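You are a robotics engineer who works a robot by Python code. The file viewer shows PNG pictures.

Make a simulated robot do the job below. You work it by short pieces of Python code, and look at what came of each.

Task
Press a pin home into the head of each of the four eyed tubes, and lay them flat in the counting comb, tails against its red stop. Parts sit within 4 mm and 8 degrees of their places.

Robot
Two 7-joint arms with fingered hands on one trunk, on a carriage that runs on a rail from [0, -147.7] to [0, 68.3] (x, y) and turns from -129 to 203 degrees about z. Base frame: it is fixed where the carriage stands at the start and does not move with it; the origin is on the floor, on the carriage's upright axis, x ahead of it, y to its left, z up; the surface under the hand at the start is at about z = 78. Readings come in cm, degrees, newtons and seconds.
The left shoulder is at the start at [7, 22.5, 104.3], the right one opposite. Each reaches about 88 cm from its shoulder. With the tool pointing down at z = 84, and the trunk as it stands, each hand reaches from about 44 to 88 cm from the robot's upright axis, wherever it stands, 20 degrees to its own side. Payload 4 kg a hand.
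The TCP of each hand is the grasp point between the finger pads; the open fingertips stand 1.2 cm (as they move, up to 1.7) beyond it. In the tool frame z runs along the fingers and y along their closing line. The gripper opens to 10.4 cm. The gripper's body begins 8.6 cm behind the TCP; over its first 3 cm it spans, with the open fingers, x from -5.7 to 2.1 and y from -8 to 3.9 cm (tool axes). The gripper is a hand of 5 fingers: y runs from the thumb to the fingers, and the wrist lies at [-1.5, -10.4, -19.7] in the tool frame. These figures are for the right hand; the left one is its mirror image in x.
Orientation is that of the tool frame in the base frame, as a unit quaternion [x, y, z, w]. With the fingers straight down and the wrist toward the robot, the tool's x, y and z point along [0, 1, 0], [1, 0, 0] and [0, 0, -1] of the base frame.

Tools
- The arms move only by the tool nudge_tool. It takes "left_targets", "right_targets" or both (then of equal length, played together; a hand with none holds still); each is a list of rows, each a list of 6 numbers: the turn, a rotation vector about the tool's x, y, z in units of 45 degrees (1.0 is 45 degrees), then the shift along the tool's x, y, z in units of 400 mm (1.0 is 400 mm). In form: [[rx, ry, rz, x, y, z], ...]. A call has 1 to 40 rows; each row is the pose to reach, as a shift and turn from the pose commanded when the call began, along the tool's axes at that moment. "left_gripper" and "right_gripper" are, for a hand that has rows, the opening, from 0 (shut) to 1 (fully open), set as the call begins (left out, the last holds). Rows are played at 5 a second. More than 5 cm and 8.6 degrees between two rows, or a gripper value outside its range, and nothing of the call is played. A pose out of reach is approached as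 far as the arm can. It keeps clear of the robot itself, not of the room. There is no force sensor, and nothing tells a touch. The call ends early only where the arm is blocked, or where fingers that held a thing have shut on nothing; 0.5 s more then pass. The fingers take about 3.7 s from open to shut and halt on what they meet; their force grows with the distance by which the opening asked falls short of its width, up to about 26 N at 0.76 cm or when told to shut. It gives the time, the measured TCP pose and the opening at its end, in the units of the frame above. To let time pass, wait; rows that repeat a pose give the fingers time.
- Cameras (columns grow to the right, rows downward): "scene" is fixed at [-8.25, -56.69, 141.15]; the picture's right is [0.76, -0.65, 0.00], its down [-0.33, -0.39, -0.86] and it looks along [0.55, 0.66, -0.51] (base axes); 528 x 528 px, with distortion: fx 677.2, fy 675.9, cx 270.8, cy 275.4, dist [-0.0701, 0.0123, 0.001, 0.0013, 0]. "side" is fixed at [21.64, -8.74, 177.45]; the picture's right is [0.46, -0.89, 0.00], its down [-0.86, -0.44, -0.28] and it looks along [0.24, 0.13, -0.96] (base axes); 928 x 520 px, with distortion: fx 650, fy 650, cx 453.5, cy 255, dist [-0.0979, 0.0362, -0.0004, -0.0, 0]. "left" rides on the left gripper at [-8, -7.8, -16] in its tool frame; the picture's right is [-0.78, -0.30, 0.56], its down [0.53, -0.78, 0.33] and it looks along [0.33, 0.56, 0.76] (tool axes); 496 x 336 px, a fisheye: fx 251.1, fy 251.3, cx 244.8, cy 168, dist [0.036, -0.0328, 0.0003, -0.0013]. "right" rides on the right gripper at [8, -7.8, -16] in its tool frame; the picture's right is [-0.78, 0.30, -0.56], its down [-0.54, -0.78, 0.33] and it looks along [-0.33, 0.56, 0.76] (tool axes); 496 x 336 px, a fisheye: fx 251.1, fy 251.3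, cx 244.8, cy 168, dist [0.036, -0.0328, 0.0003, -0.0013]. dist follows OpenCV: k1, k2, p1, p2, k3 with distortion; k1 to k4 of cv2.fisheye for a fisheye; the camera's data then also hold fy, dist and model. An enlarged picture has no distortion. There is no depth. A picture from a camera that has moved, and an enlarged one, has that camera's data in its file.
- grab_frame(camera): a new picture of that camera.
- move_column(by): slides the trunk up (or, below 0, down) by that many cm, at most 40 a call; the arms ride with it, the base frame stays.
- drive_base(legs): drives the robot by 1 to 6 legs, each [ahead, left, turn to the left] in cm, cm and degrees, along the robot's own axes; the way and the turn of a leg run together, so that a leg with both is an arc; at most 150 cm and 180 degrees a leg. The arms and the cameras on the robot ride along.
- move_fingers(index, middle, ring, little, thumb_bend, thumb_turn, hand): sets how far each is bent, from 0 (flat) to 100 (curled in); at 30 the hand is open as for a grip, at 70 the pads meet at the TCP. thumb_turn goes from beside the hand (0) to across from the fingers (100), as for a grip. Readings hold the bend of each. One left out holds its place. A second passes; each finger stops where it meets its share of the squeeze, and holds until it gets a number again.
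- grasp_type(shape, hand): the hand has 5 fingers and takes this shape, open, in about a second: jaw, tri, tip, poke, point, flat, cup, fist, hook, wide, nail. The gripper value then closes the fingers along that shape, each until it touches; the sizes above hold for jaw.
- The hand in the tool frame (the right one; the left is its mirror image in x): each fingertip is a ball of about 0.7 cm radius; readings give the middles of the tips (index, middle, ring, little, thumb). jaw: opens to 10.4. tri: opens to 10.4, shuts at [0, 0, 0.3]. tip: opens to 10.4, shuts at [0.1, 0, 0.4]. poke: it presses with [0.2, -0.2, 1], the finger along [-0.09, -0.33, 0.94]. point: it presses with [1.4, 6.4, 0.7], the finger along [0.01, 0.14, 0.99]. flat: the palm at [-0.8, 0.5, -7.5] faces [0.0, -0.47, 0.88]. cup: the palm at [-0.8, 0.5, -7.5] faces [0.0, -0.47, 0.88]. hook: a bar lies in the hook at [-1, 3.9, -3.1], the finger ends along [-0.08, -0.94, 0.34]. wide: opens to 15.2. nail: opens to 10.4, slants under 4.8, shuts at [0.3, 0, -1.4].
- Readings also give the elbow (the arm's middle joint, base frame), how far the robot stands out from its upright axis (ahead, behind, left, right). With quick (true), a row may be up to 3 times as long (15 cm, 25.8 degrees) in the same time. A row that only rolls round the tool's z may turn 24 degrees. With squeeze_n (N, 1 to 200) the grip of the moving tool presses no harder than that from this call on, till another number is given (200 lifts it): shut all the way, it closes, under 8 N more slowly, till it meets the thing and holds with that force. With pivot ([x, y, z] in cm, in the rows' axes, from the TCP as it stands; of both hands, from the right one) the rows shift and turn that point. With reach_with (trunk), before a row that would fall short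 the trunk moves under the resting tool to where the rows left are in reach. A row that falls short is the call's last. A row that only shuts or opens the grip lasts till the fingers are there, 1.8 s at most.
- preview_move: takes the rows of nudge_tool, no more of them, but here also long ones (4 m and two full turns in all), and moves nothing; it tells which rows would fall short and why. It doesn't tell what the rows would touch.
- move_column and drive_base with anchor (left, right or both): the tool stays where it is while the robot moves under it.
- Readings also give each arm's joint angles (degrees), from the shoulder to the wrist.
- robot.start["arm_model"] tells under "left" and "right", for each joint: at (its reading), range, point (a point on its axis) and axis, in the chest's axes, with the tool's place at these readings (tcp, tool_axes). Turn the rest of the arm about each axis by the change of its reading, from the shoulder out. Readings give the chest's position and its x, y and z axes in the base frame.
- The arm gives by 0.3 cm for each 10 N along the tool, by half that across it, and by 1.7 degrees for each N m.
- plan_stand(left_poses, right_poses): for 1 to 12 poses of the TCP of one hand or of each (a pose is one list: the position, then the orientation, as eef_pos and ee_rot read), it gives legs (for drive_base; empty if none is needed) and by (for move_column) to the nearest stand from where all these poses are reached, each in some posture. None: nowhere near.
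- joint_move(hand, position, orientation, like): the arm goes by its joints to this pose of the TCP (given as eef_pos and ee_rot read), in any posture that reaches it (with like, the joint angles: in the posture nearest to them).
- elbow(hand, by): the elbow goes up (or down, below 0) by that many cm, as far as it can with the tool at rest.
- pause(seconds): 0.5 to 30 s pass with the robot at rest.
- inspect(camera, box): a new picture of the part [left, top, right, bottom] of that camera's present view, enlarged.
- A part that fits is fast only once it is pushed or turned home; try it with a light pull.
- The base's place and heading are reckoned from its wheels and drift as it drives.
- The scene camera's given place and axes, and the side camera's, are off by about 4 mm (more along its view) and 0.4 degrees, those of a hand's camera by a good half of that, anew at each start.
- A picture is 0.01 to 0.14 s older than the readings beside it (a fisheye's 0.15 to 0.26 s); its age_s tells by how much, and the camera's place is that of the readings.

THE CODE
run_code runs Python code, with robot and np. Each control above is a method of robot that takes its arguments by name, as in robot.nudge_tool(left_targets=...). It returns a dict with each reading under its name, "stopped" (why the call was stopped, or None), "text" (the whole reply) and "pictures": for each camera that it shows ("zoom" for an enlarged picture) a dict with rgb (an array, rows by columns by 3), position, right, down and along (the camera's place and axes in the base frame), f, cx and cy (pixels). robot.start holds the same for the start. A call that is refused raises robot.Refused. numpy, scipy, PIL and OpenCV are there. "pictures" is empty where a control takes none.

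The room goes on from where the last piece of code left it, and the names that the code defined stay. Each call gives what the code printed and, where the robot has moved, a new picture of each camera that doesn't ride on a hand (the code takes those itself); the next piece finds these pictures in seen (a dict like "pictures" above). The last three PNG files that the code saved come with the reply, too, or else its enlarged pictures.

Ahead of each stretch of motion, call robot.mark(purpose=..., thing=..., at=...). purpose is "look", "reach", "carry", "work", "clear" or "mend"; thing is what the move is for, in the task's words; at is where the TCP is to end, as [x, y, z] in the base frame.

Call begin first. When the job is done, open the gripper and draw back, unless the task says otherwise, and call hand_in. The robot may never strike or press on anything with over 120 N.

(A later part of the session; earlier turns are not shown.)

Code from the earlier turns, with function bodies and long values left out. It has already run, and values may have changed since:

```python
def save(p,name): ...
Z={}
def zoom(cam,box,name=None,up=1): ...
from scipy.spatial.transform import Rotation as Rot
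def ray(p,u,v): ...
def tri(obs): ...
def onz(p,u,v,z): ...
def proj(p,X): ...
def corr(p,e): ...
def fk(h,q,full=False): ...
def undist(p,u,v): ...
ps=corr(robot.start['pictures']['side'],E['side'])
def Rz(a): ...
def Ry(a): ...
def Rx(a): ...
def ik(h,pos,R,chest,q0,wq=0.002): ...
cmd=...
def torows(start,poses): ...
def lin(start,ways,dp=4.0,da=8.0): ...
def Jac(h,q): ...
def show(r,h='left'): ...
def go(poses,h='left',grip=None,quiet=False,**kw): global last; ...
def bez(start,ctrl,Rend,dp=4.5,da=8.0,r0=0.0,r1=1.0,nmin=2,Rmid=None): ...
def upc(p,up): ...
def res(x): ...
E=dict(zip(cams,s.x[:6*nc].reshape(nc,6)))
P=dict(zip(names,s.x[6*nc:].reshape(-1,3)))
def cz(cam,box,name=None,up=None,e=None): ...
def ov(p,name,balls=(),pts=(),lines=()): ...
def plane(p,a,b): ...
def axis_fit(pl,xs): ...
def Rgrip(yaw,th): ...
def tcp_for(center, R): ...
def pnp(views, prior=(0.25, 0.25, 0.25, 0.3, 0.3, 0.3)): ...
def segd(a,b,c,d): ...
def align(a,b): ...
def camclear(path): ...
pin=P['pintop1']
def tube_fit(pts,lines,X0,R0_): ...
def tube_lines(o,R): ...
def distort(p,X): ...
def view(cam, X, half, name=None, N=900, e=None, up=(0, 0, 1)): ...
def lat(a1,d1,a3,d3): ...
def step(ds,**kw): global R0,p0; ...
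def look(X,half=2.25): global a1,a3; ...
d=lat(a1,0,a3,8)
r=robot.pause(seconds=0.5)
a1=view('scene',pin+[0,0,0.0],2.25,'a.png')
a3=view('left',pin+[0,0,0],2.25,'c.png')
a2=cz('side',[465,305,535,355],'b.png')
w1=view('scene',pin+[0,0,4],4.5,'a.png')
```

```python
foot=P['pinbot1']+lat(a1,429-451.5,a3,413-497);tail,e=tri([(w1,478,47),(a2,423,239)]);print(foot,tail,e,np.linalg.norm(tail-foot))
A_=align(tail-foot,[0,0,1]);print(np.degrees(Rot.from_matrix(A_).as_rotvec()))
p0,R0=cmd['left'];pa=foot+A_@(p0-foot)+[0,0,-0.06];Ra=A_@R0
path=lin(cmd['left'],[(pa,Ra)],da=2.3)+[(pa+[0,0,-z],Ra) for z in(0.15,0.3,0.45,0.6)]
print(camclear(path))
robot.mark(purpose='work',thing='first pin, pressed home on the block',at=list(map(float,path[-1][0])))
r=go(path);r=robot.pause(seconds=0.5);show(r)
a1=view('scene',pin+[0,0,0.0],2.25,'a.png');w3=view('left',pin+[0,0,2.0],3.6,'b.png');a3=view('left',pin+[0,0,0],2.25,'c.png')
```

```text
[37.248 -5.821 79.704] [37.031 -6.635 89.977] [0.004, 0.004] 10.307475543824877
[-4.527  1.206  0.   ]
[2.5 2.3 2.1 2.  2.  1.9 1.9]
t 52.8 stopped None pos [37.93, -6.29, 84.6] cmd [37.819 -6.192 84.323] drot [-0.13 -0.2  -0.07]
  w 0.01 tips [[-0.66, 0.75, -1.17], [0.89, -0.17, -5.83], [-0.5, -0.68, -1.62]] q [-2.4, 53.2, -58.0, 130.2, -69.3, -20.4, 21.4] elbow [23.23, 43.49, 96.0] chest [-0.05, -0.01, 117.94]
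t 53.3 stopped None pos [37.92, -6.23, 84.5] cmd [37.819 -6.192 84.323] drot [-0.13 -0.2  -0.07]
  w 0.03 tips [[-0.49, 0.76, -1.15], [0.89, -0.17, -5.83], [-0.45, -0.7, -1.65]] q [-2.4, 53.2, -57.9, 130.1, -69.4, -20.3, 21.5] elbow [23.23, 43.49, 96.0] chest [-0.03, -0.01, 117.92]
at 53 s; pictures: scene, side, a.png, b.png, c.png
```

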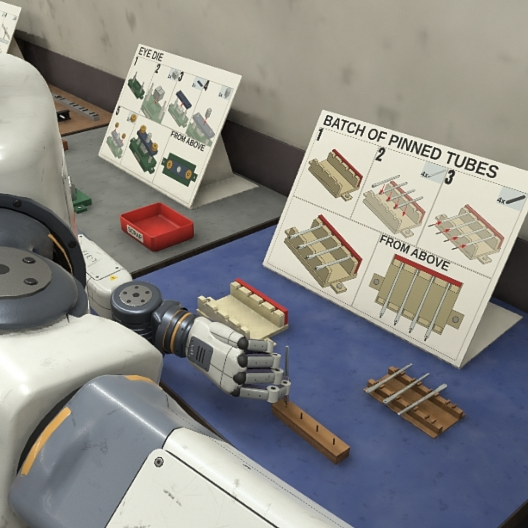

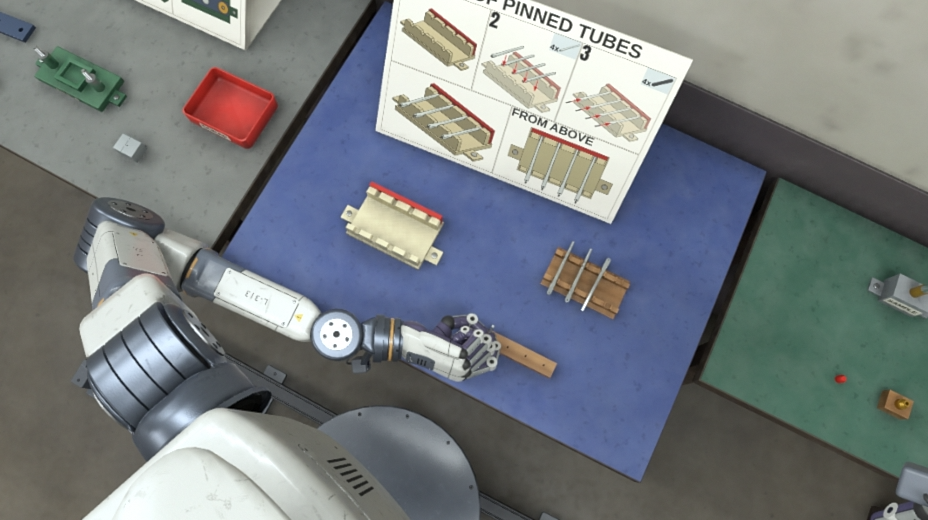

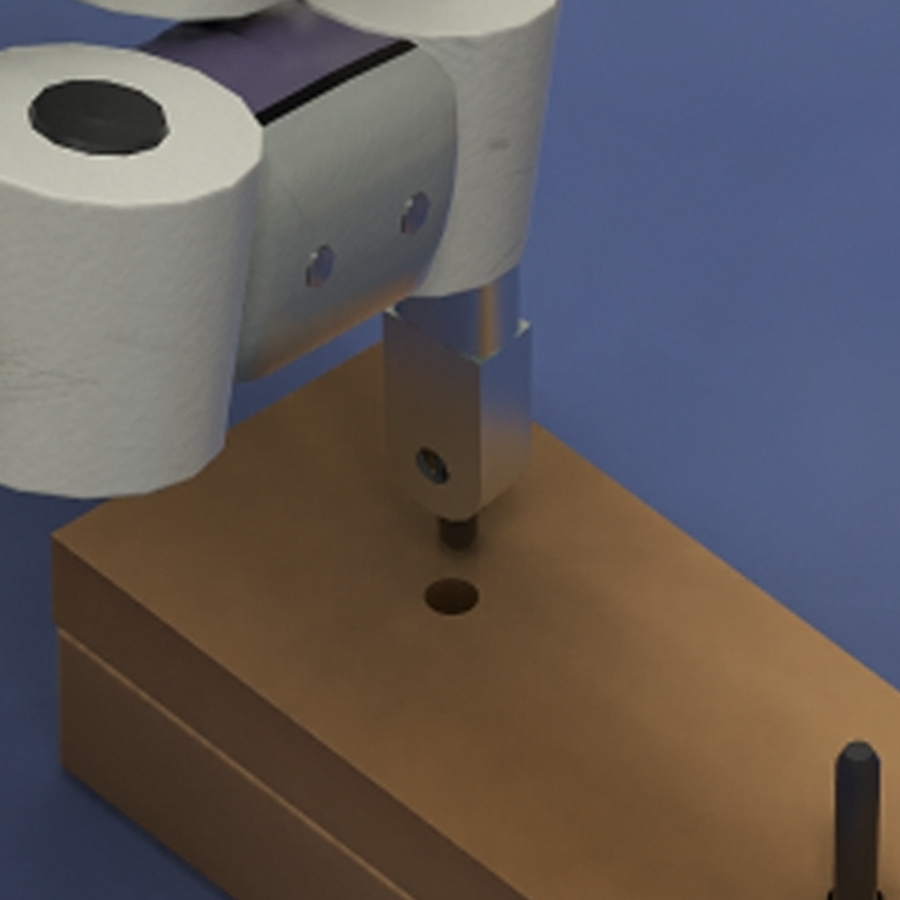

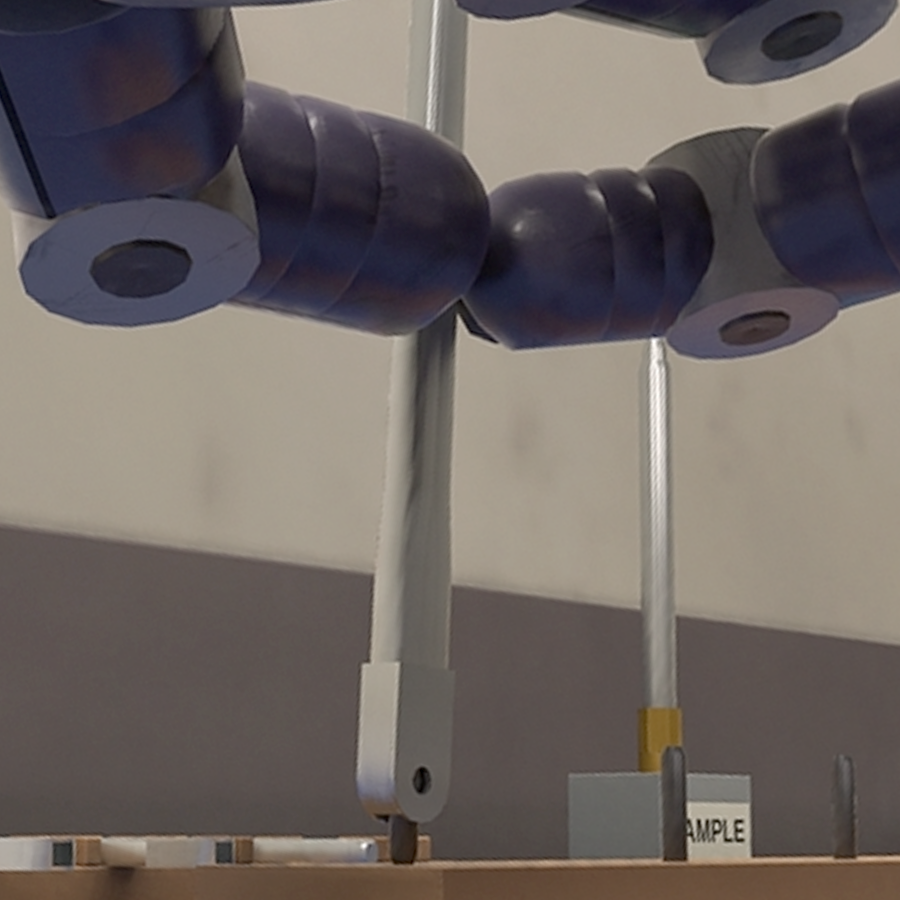

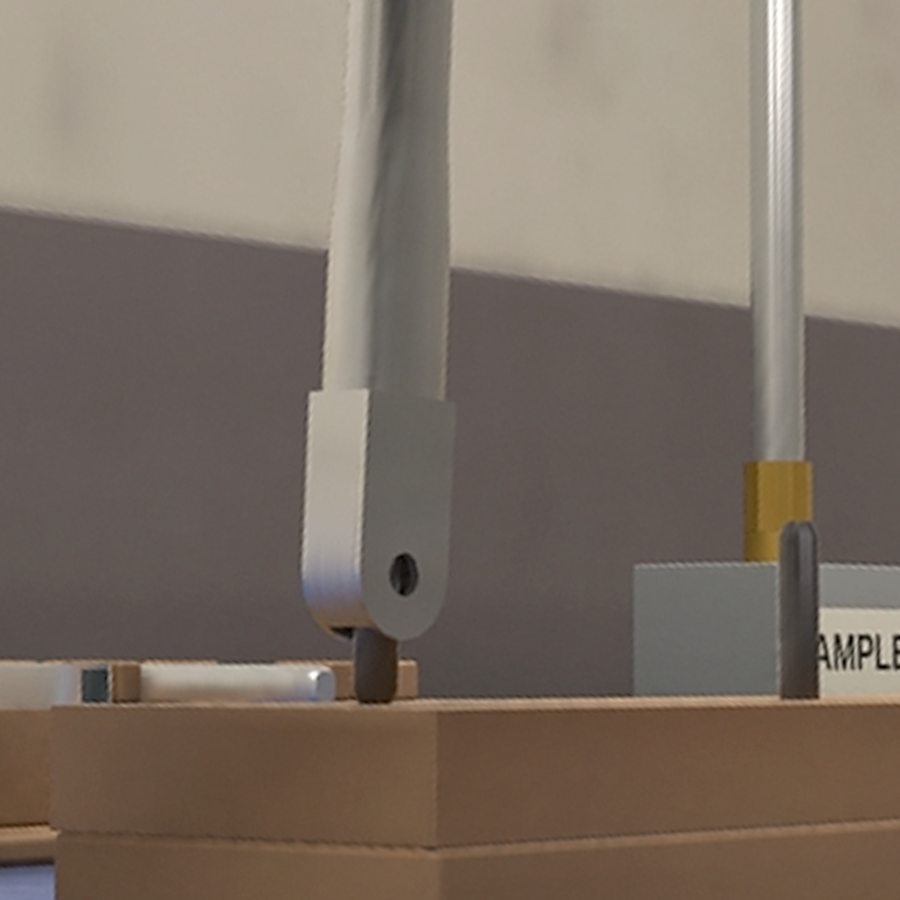

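```python
r=step([[0,0,0.15],[0,0,0.35],[0,0,0.55]],squeeze_n=6);r=robot.pause(seconds=0.5);show(r)
a1=view('scene',pin+[0,0,0.0],2.25,'a.png');a2=cz('side',[465,305,535,355],'b.png');a3=view('left',pin+[0,0,0],2.25,'c.png')
```

```text
t 54.4 stopped None pos [37.93, -6.24, 84.95] cmd [37.819 -6.192 84.873] drot [ 0.07 -0.17  0.08]
  w 0.01 tips [[-0.39, 0.4, -1.29], [0.8, -0.25, -5.77], [-0.36, -0.62, -1.63]] q [-1.7, 53.7, -58.5, 131.0, -67.4, -20.9, 19.9] elbow [23.22, 43.49, 96.39] chest [-0.0, -0.01, 117.93]
t 54.9 stopped None pos [37.94, -6.23, 84.95] cmd [37.819 -6.192 84.873] drot [-0.07 -0.22 -0.16]
  w 0.01 tips [[-0.39, 0.4, -1.29], [0.85, -0.28, -5.33], [-0.29, -0.61, -1.63]] q [-1.7, 53.8, -58.5, 131.0, -67.4, -20.9, 19.9] elbow [23.22, 43.49, 96.39] chest [-0.0, -0.01, 117.93]
at 55 s; pictures: scene, side, a.png, b.png, c.png
```

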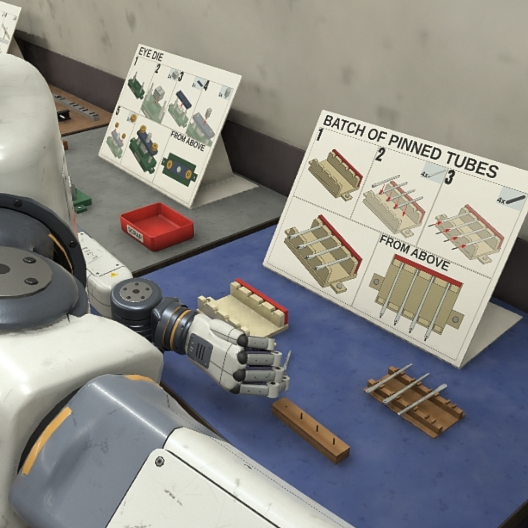

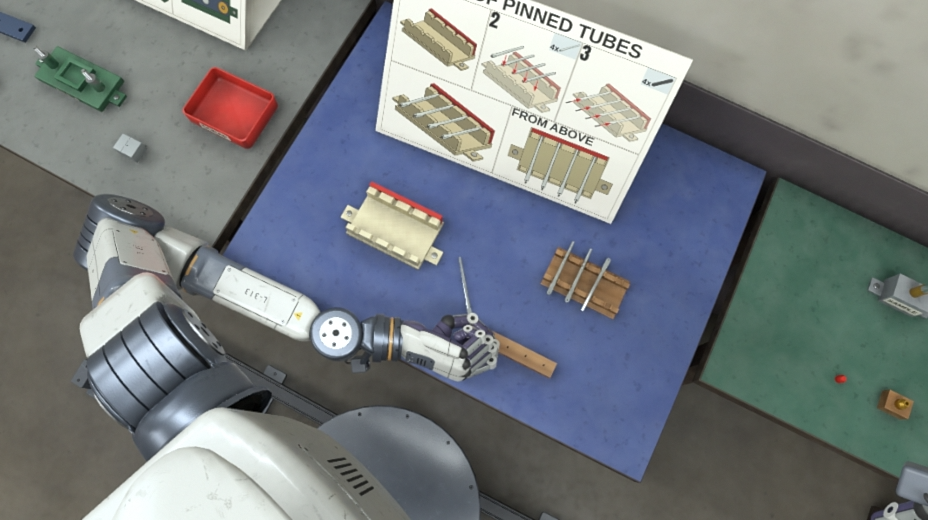

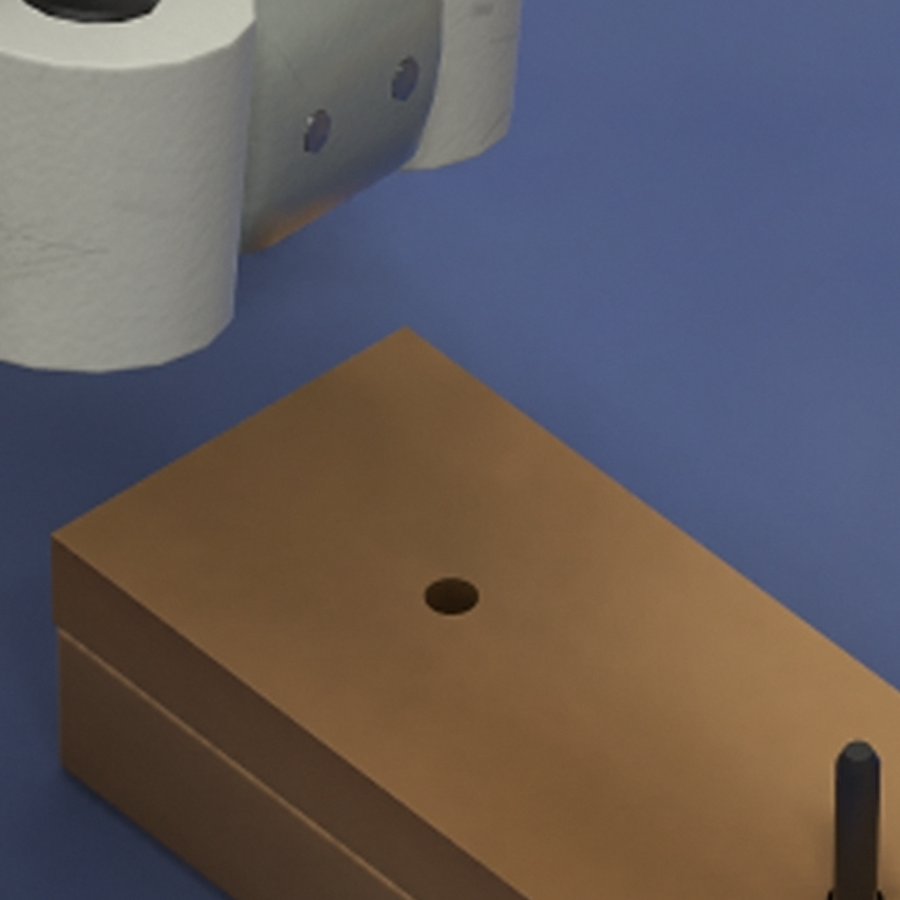

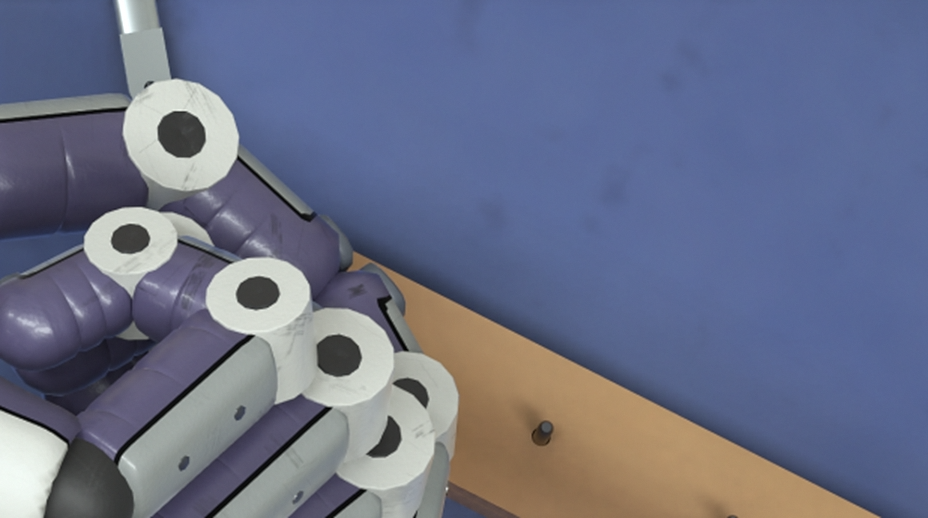

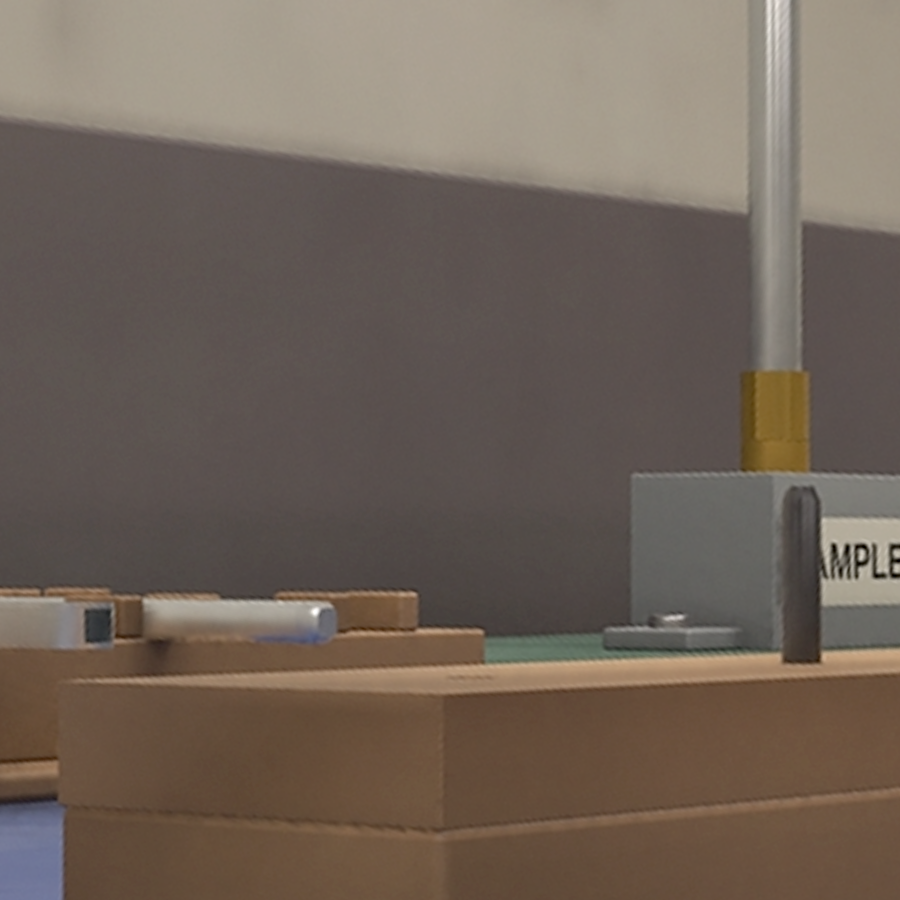

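```python
a2=cz('side',[420,245,520,335],'b.png');a1=cz('scene',[255,335,325,405],'a.png')
print(onz(ps,*undist(ps,461,257),78.3),onz(ps,*undist(ps,470,316),78.3))
a4=view('right',[44,-2,78.3],6,'c.png')
```

```text
[46.755  3.584 78.3  ] [38.937 -1.944 78.3  ]
Traceback (most recent call last):
  File "code55", line 3, in <module>
    a4=view('right',[44,-2,78.3],6,'c.png')
  File "code41", line 13, in view
    z=corr(zoom(cam,box),e)
           ~~~~^^^^^^^^^
  File "code4", line 3, in zoom
    p=robot.inspect(camera=cam,box=box)['pictures']['zoom']
      ~~~~~~~~~~~~~^^^^^^^^^^^^^^^^^^^^
Refused: -11 is not a number from 0 to 496
at 55 s; pictures: b.png, a.png
```

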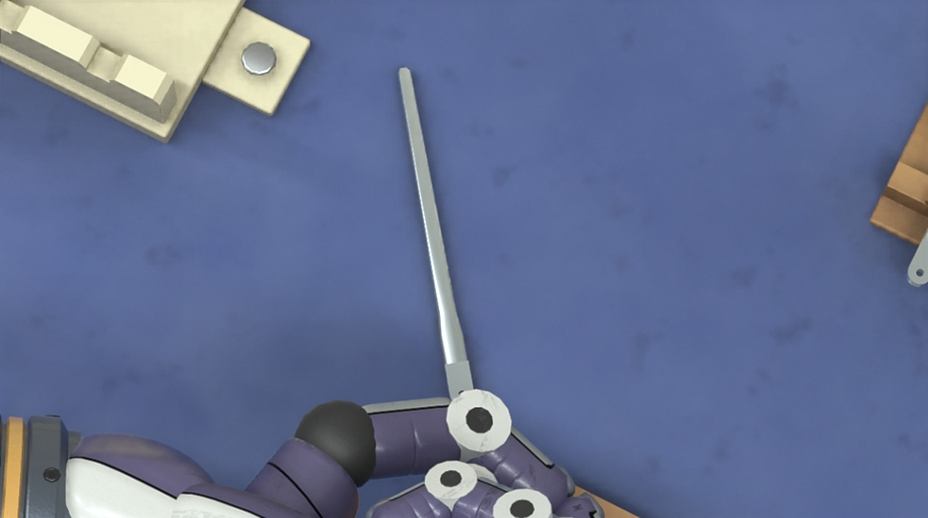

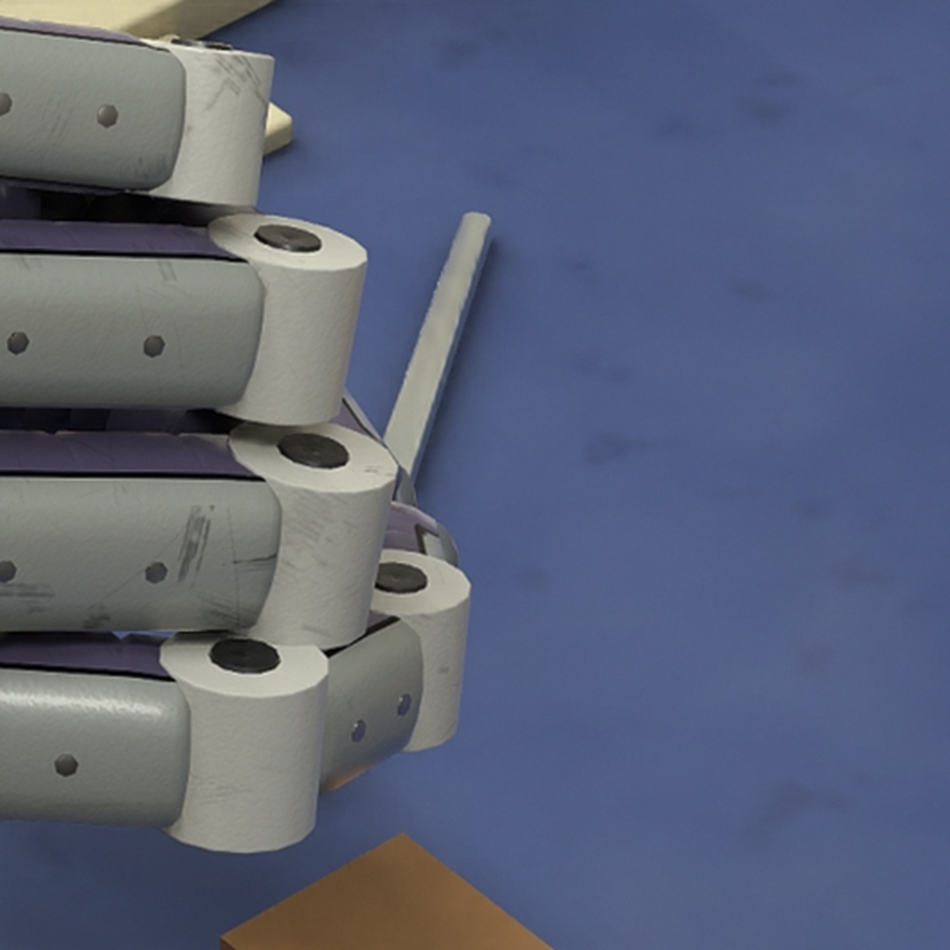

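```python
eye=onz(a2,461.5,394,78.47);tail=onz(a2,404,68,78.35);print(eye,tail,np.linalg.norm(tail-eye),tri([(a2,404,69),(a1,477,214)]))
a3=view('left',eye,1.5,'c.png');w3=view('left',eye+[2,1.5,0],5,'b.png')
```

```text
[39.263 -1.714 78.47 ] [46.714  3.81  78.35 ] 9.276015963496341 (array([46.65 ,  3.793, 78.451]), [0.015, 0.015])
at 55 s; pictures: c.png, b.png
```

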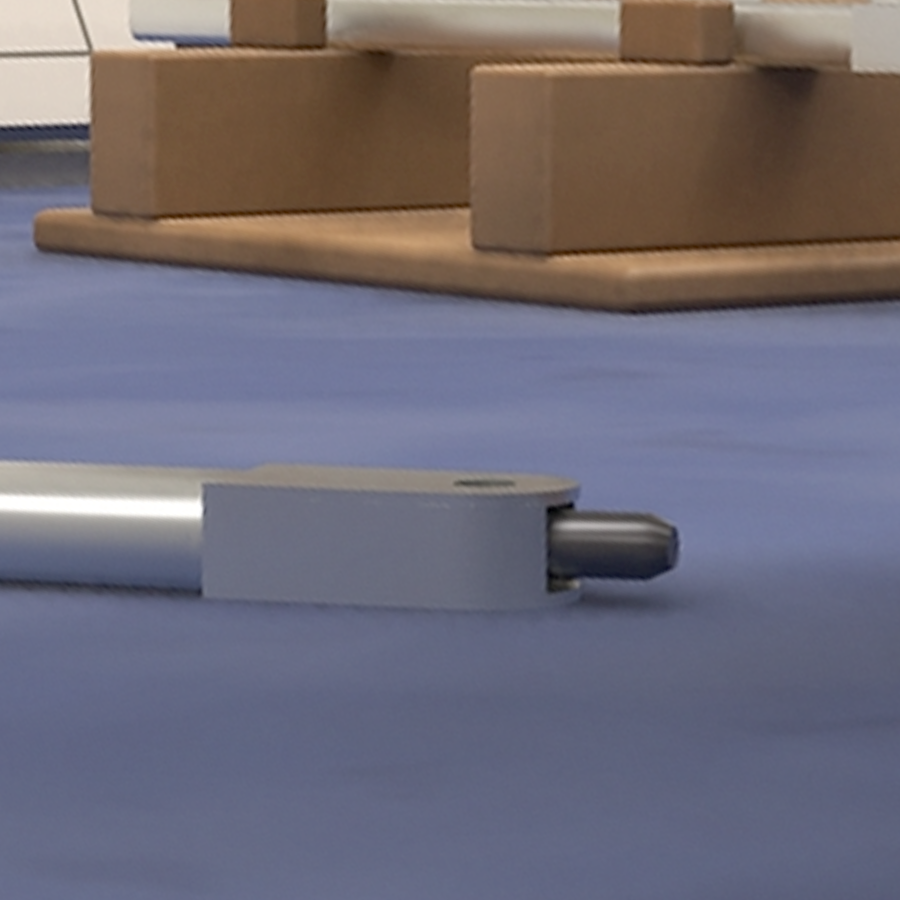

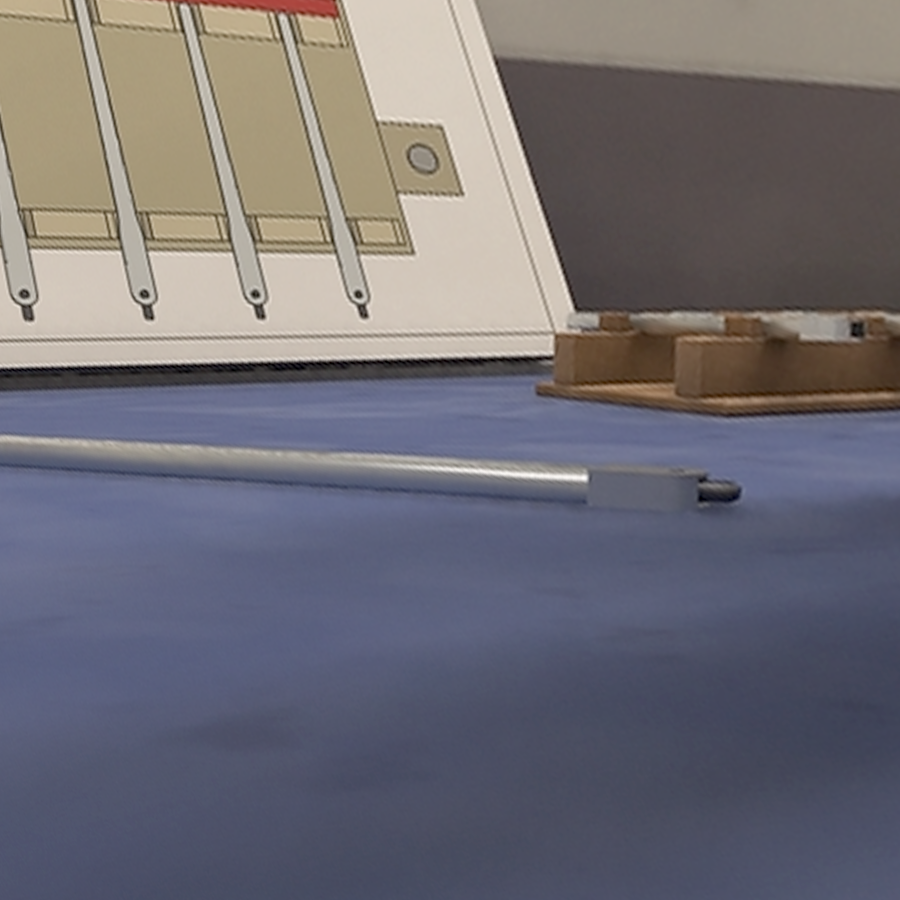

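```python
c2=cz('side',[385,195,450,272],'b.png')
c1=corr(upc(Z['sc_comb'],1.8),E['scene']);save(c1,'a.png')
c3=corr(upc(Z['l_comb'],1.9),E['left']);save(c3,'c.png')
```

```text
at 55 s; pictures: b.png, a.png, c.png
```

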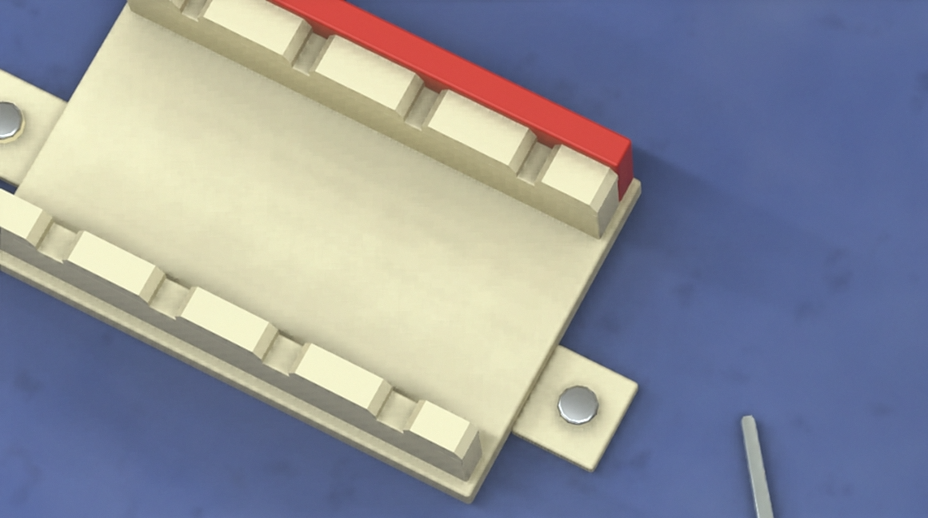

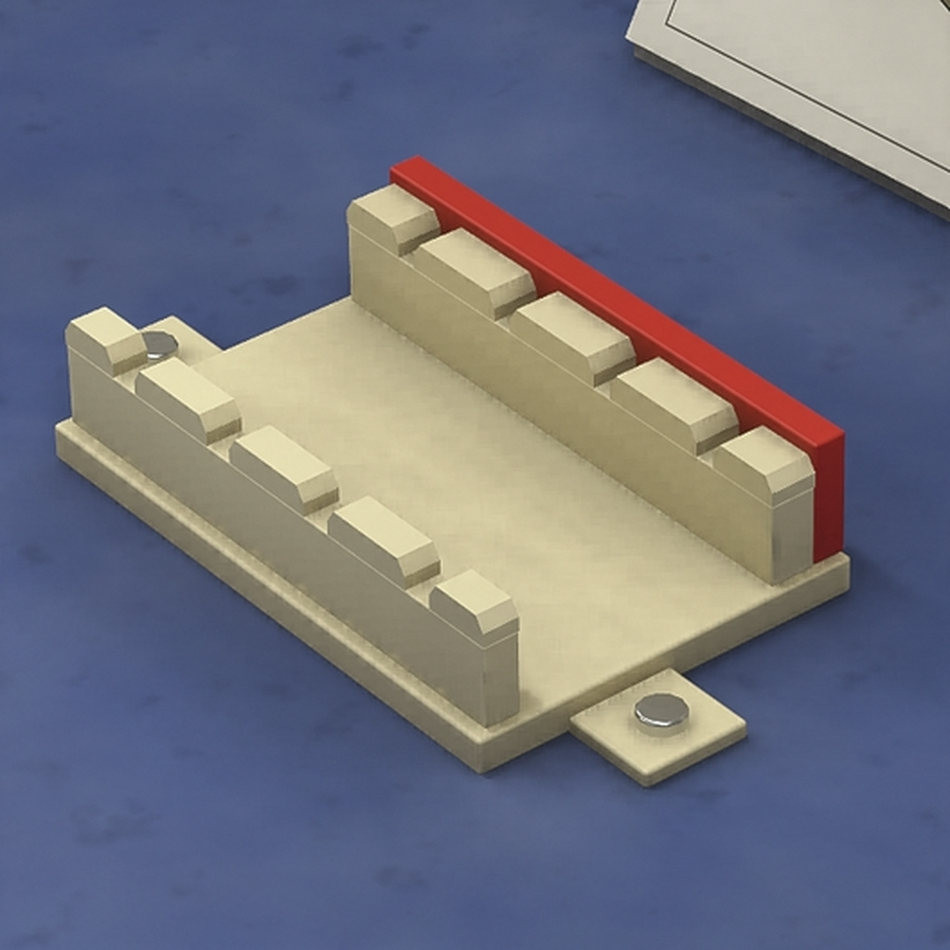

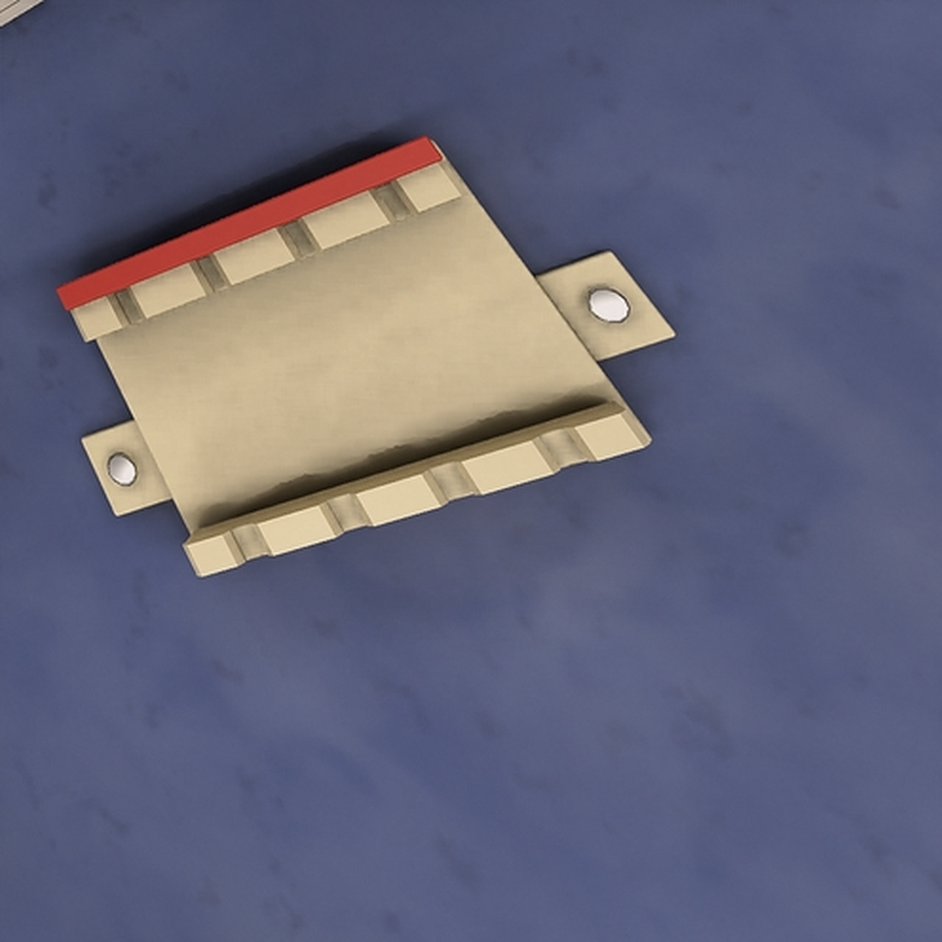

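```python
for n,a,b,c,d in [('f t5 FL',438,587,410,425),('f t5 BL',472,568,425,401),('f t5 FR',474,615,455,448),('f t4 FR',397,559,369,403),('f floor L',408,587,378,416),('b t5 FL',723,446,543,178),('b t4 FR',688,420,510,165),('b floor L',697,453,517,177),('base',776,585,599,238)]:
    print(n,*tri([(c1,a,b),(c2,c,d)]))
yawA=36.6;dA=Rz(yawA)@[1,0,0];cA=eye+(4.2-0.31)*dA
PIN=np.array([-0.36,0.04,-1.64])   # middle of the two ball centres, nail shape, commanded tool frame
RA=Rgrip(yawA,0);tgt=np.r_[cA[:2],80.3]-RA@PIN;print(tgt)
p0,R0=cmd['left']
path=bez(cmd['left'],[p0+[1,1,2.0],tgt+[0,0,5],tgt],RA,r0=0.03,r1=0.85,da=8.3)
print(len(path),camclear(path));pv=robot.preview_move(left_targets=torows(cmd['left'],path));print(pv['text'])
print(np.round([min((p+R@np.array(k))[2] for k in([-1.3,4.6,-3.7],[-1.1,3.1,-1.1],[-0.9,-3.6,-1.5],[-2.4,-4,-8])) for p,R in path],1))
if 'every row is in reach' in pv['text']:
    robot.mark(purpose='mend',thing='fallen first tube with its pin',at=list(map(float,tgt-[0,0,1.5])))
    r=go(path,grip=0.14);r=robot.pause(seconds=0.5)
    a1=view('scene',cA+[0,0,1],5,'a.png');a2=view('side',cA,5,'b.png',up=(1,0,0));a3=view('left',cA,5,'c.png',up=dA)
```

```text
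f t5 FL [42.28  10.273 81.176] [0.023, 0.023]
f t5 BL [42.938 10.188 81.326] [0.012, 0.012]
f t5 FR [42.219  9.105 81.246] [0.061, 0.061]
f t4 FR [42.275 11.381 81.192] [0.067, 0.067]
f floor L [42.236 11.115 80.736] [0.016, 0.016]
b t5 FL [48.942 10.326 81.233] [0.026, 0.026]
b t4 FR [48.796 11.122 81.463] [0.043, 0.043]
b floor L [48.826 10.955 80.799] [0.009, 0.009]
base [48.917  8.869 78.91 ] [0.024, 0.024]
[42.652  0.852 78.66 ]
18 [ 2.1  3.1  4.4  5.9  7.5  9.1 10.6 12.  13.3 14.5 15.5 16.3 17.  17.6 17.  16.4 15.9 15.5]
every row is in reach
left fingertips at the last pose, as now bent (base frame): [[42.6, 0.3, 79.9], [43.1, 1.6, 84.0], [44.3, 2.9, 84.7], [45.2, 3.7, 85.3], [42.1, 1.2, 80.2]]
[84.  84.2 84.4 84.5 84.7 84.7 84.7 84.6 84.4 84.1 83.7 83.3 82.8 82.  81.3 80.7 80.1 79.8]
t 58.9 stopped None pos [42.65, 0.72, 78.56] cmd [42.652  0.852 78.66 ] drot [-0.   -0.   -0.13]
  w 1.45 tips [[-0.3, 1.45, -1.32], [0.81, -0.37, -4.85], [-0.33, -1.55, -1.58]] q [18.3, 54.8, -51.2, 129.5, 28.8, -59.2, 31.2] elbow [30.71, 41.42, 98.59] chest [-0.0, -0.01, 117.98]
at 59 s; pictures: scene, side, a.png, b.png, c.png
```

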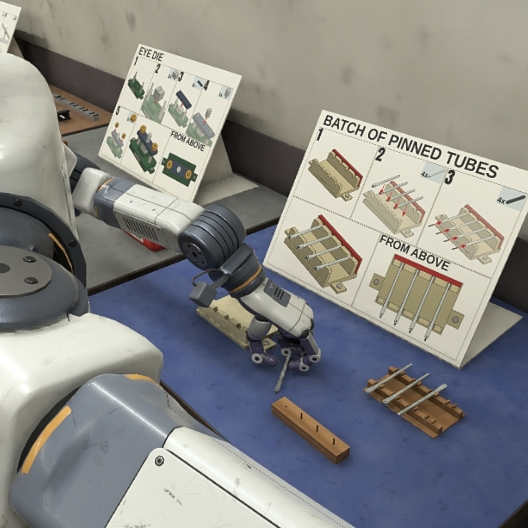

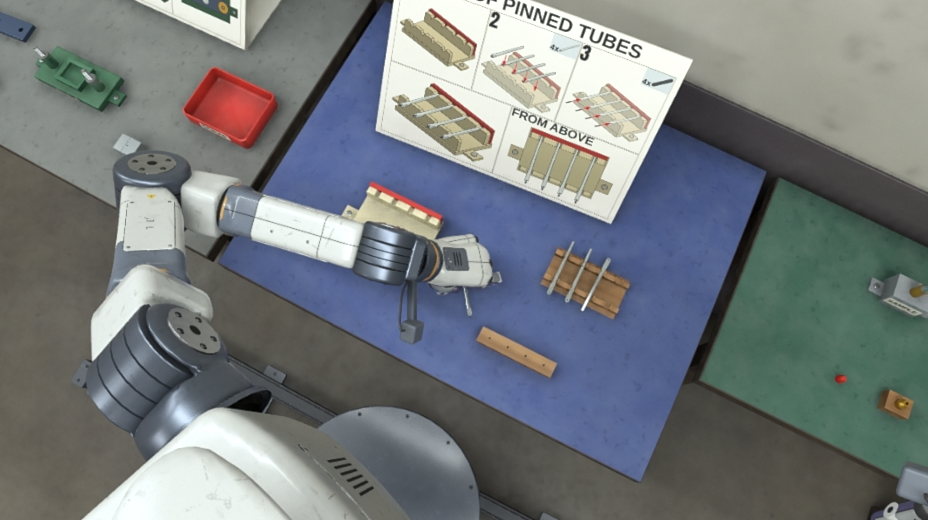

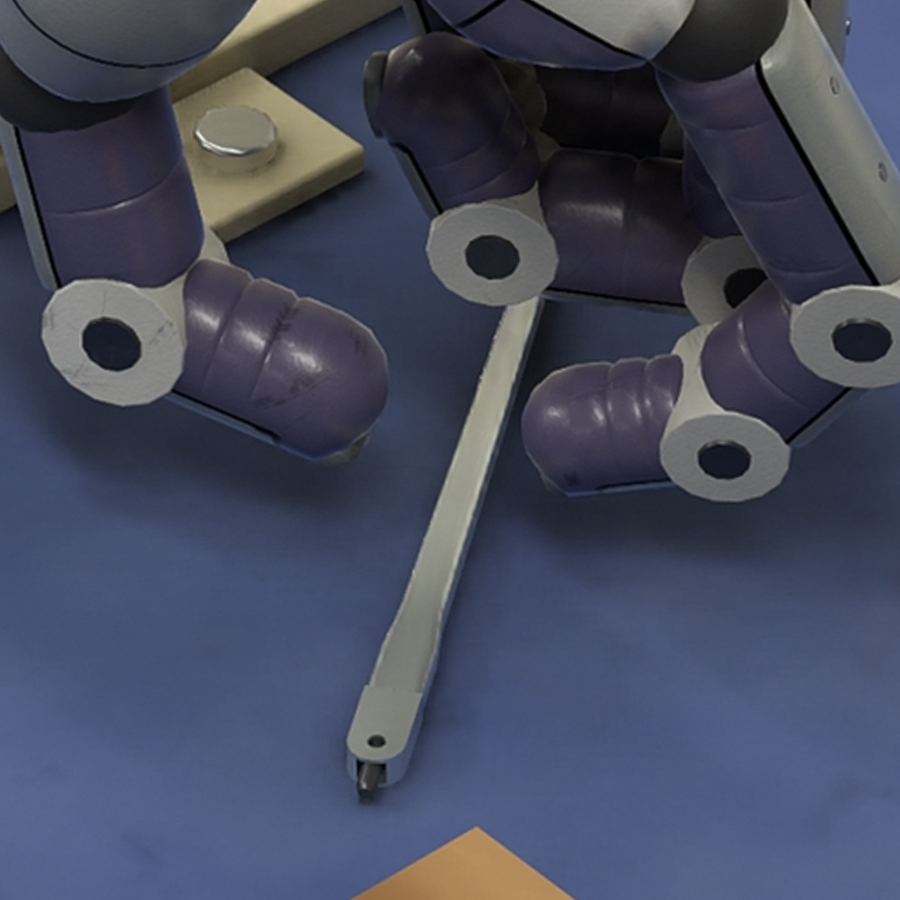

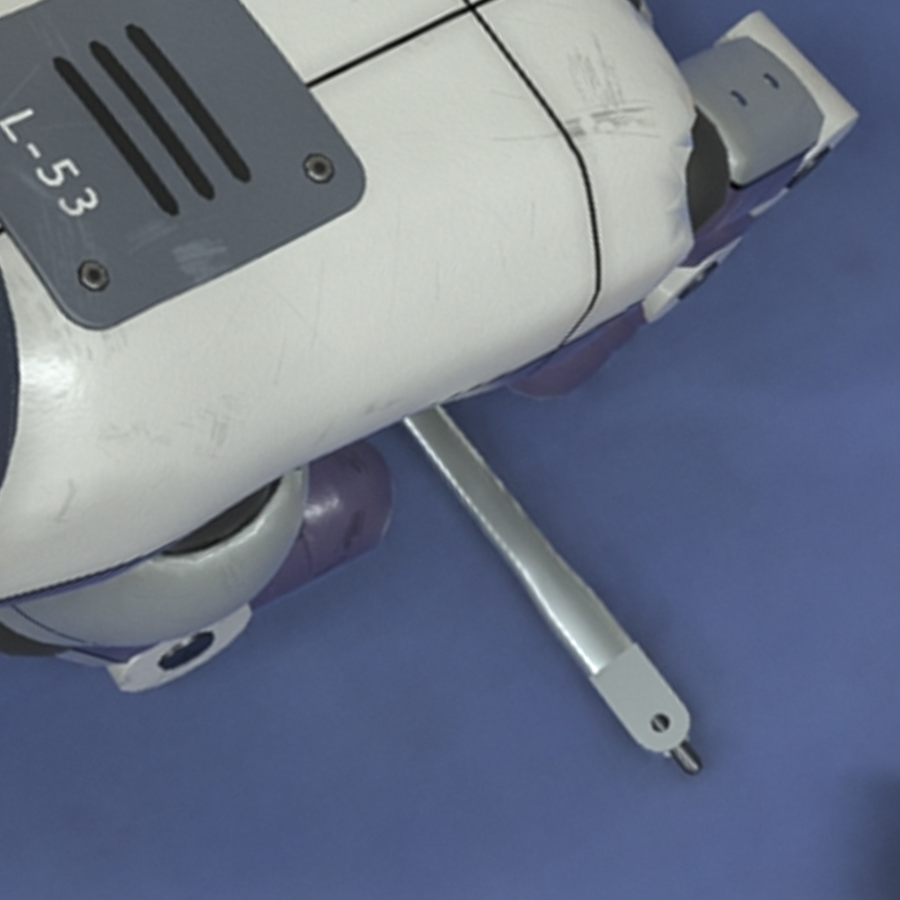

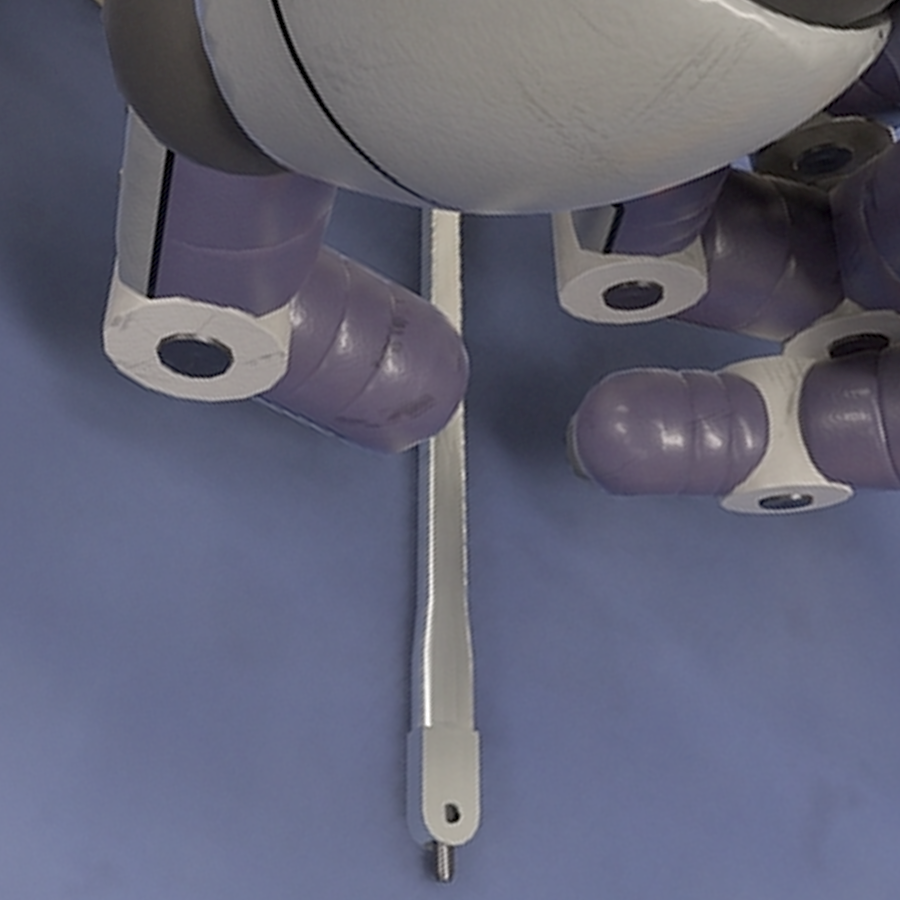

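```python
p0,R0=cmd['left']
eye,e=tri([(a1,376,741),(a2,660,722)]);print(eye,e)
ee=pnp([(a3,eye,452,812)]);b3=corr(a3,ee)
bi,e1=tri([(a1,587,428),(b3,636,432)]);bt,e2=tri([(a1,316,381),(b3,392,372),(a2,322,505)])
print(bi,e1,R0.T@(bi-p0));print(bt,e2,R0.T@(bt-p0))
for n,o in [('iDIP',[(a1,724,459),(b3,786,501),(a2,698,282)]),('tIP',[(a1,111,344),(b3,196,357),(a2,186,652)])]:
    X,e=tri(o);print(n,X,e,R0.T@(X-p0))
mid=(bi+bt)/2+0.045*R0[:,1];cA=eye+(4.2-0.31)*dA
d=np.r_[cA[:2],78.78]-mid;print(d)
if np.abs(d[:2]).max()<0.3:
    r=go(bez(cmd['left'],[p0+d],R0,dp=0.8))
    r=go([tuple(cmd['left'])],grip=0.0,squeeze_n=5)
    r=step([[0,0,0.8],[0,0,1.6]]);r=robot.pause(seconds=0.5)
    X=cA+[0,0,1.3]
    a1=view('scene',X,5.5,'a.png');a2=view('side',X,5.5,'b.png',up=(1,0,0));a3=view('left',X,5.5,'c.png',up=dA)
```

```text
[39.275 -1.718 78.478] [0.003, 0.003]
pnp [-0.007 -0.119  0.025  0.055 -0.003  0.001] res 0.03
[43.366 -0.556 79.941] [0.021, 0.021] [-0.265  1.556 -1.281]
[41.46   1.829 80.219] [0.022, 0.022, 0.032] [-0.374 -1.495 -1.559]
iDIP [43.833 -2.273 80.295] [0.019, 0.016, 0.014] [-0.915  3.214 -1.635]
tIP [39.72   3.249 80.788] [0.008, 0.012, 0.012] [-0.925 -3.673 -2.128]
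[-0.042  0.001 -1.3  ]
t 60.2 stopped None pos [42.55, 0.85, 77.31] cmd [42.61   0.853 77.36 ] drot [-0.11 -0.04 -0.13]
  w 1.46 tips [[-0.3, 1.36, -1.43], [0.81, -0.37, -4.85], [-0.33, -1.55, -1.58]] q [17.1, 54.3, -51.7, 127.9, 27.3, -57.4, 31.0] elbow [30.3, 41.34, 98.22] chest [-0.01, 0.0, 117.99]
t 61.7 stopped None pos [42.64, 0.86, 77.3] cmd [42.61   0.853 77.36 ] drot [-0.   -0.   -0.13]
  w 0.24 tips [[-0.31, 0.57, -1.39], [0.76, -0.36, -5.24], [-0.25, -1.18, -1.52]] q [17.1, 54.3, -51.7, 128.0, 27.3, -57.5, 31.0] elbow [30.3, 41.34, 98.22] chest [-0.02, -0.02, 117.98]
t 62.5 stopped None pos [42.5, 0.99, 78.95] cmd [42.61   0.853 78.96 ] drot [-0.11 -0.04 -0.13]
  w 0.15 tips [[-0.43, 0.5, -1.48], [0.72, -0.3, -5.69], [-0.25, -1.18, -1.52]] q [18.3, 55.1, -50.8, 130.1, 29.1, -59.6, 31.3] elbow [30.65, 41.52, 98.9] chest [-0.01, -0.02, 117.98]
at 63 s; pictures: scene, side, a.png, b.png, c.png
```

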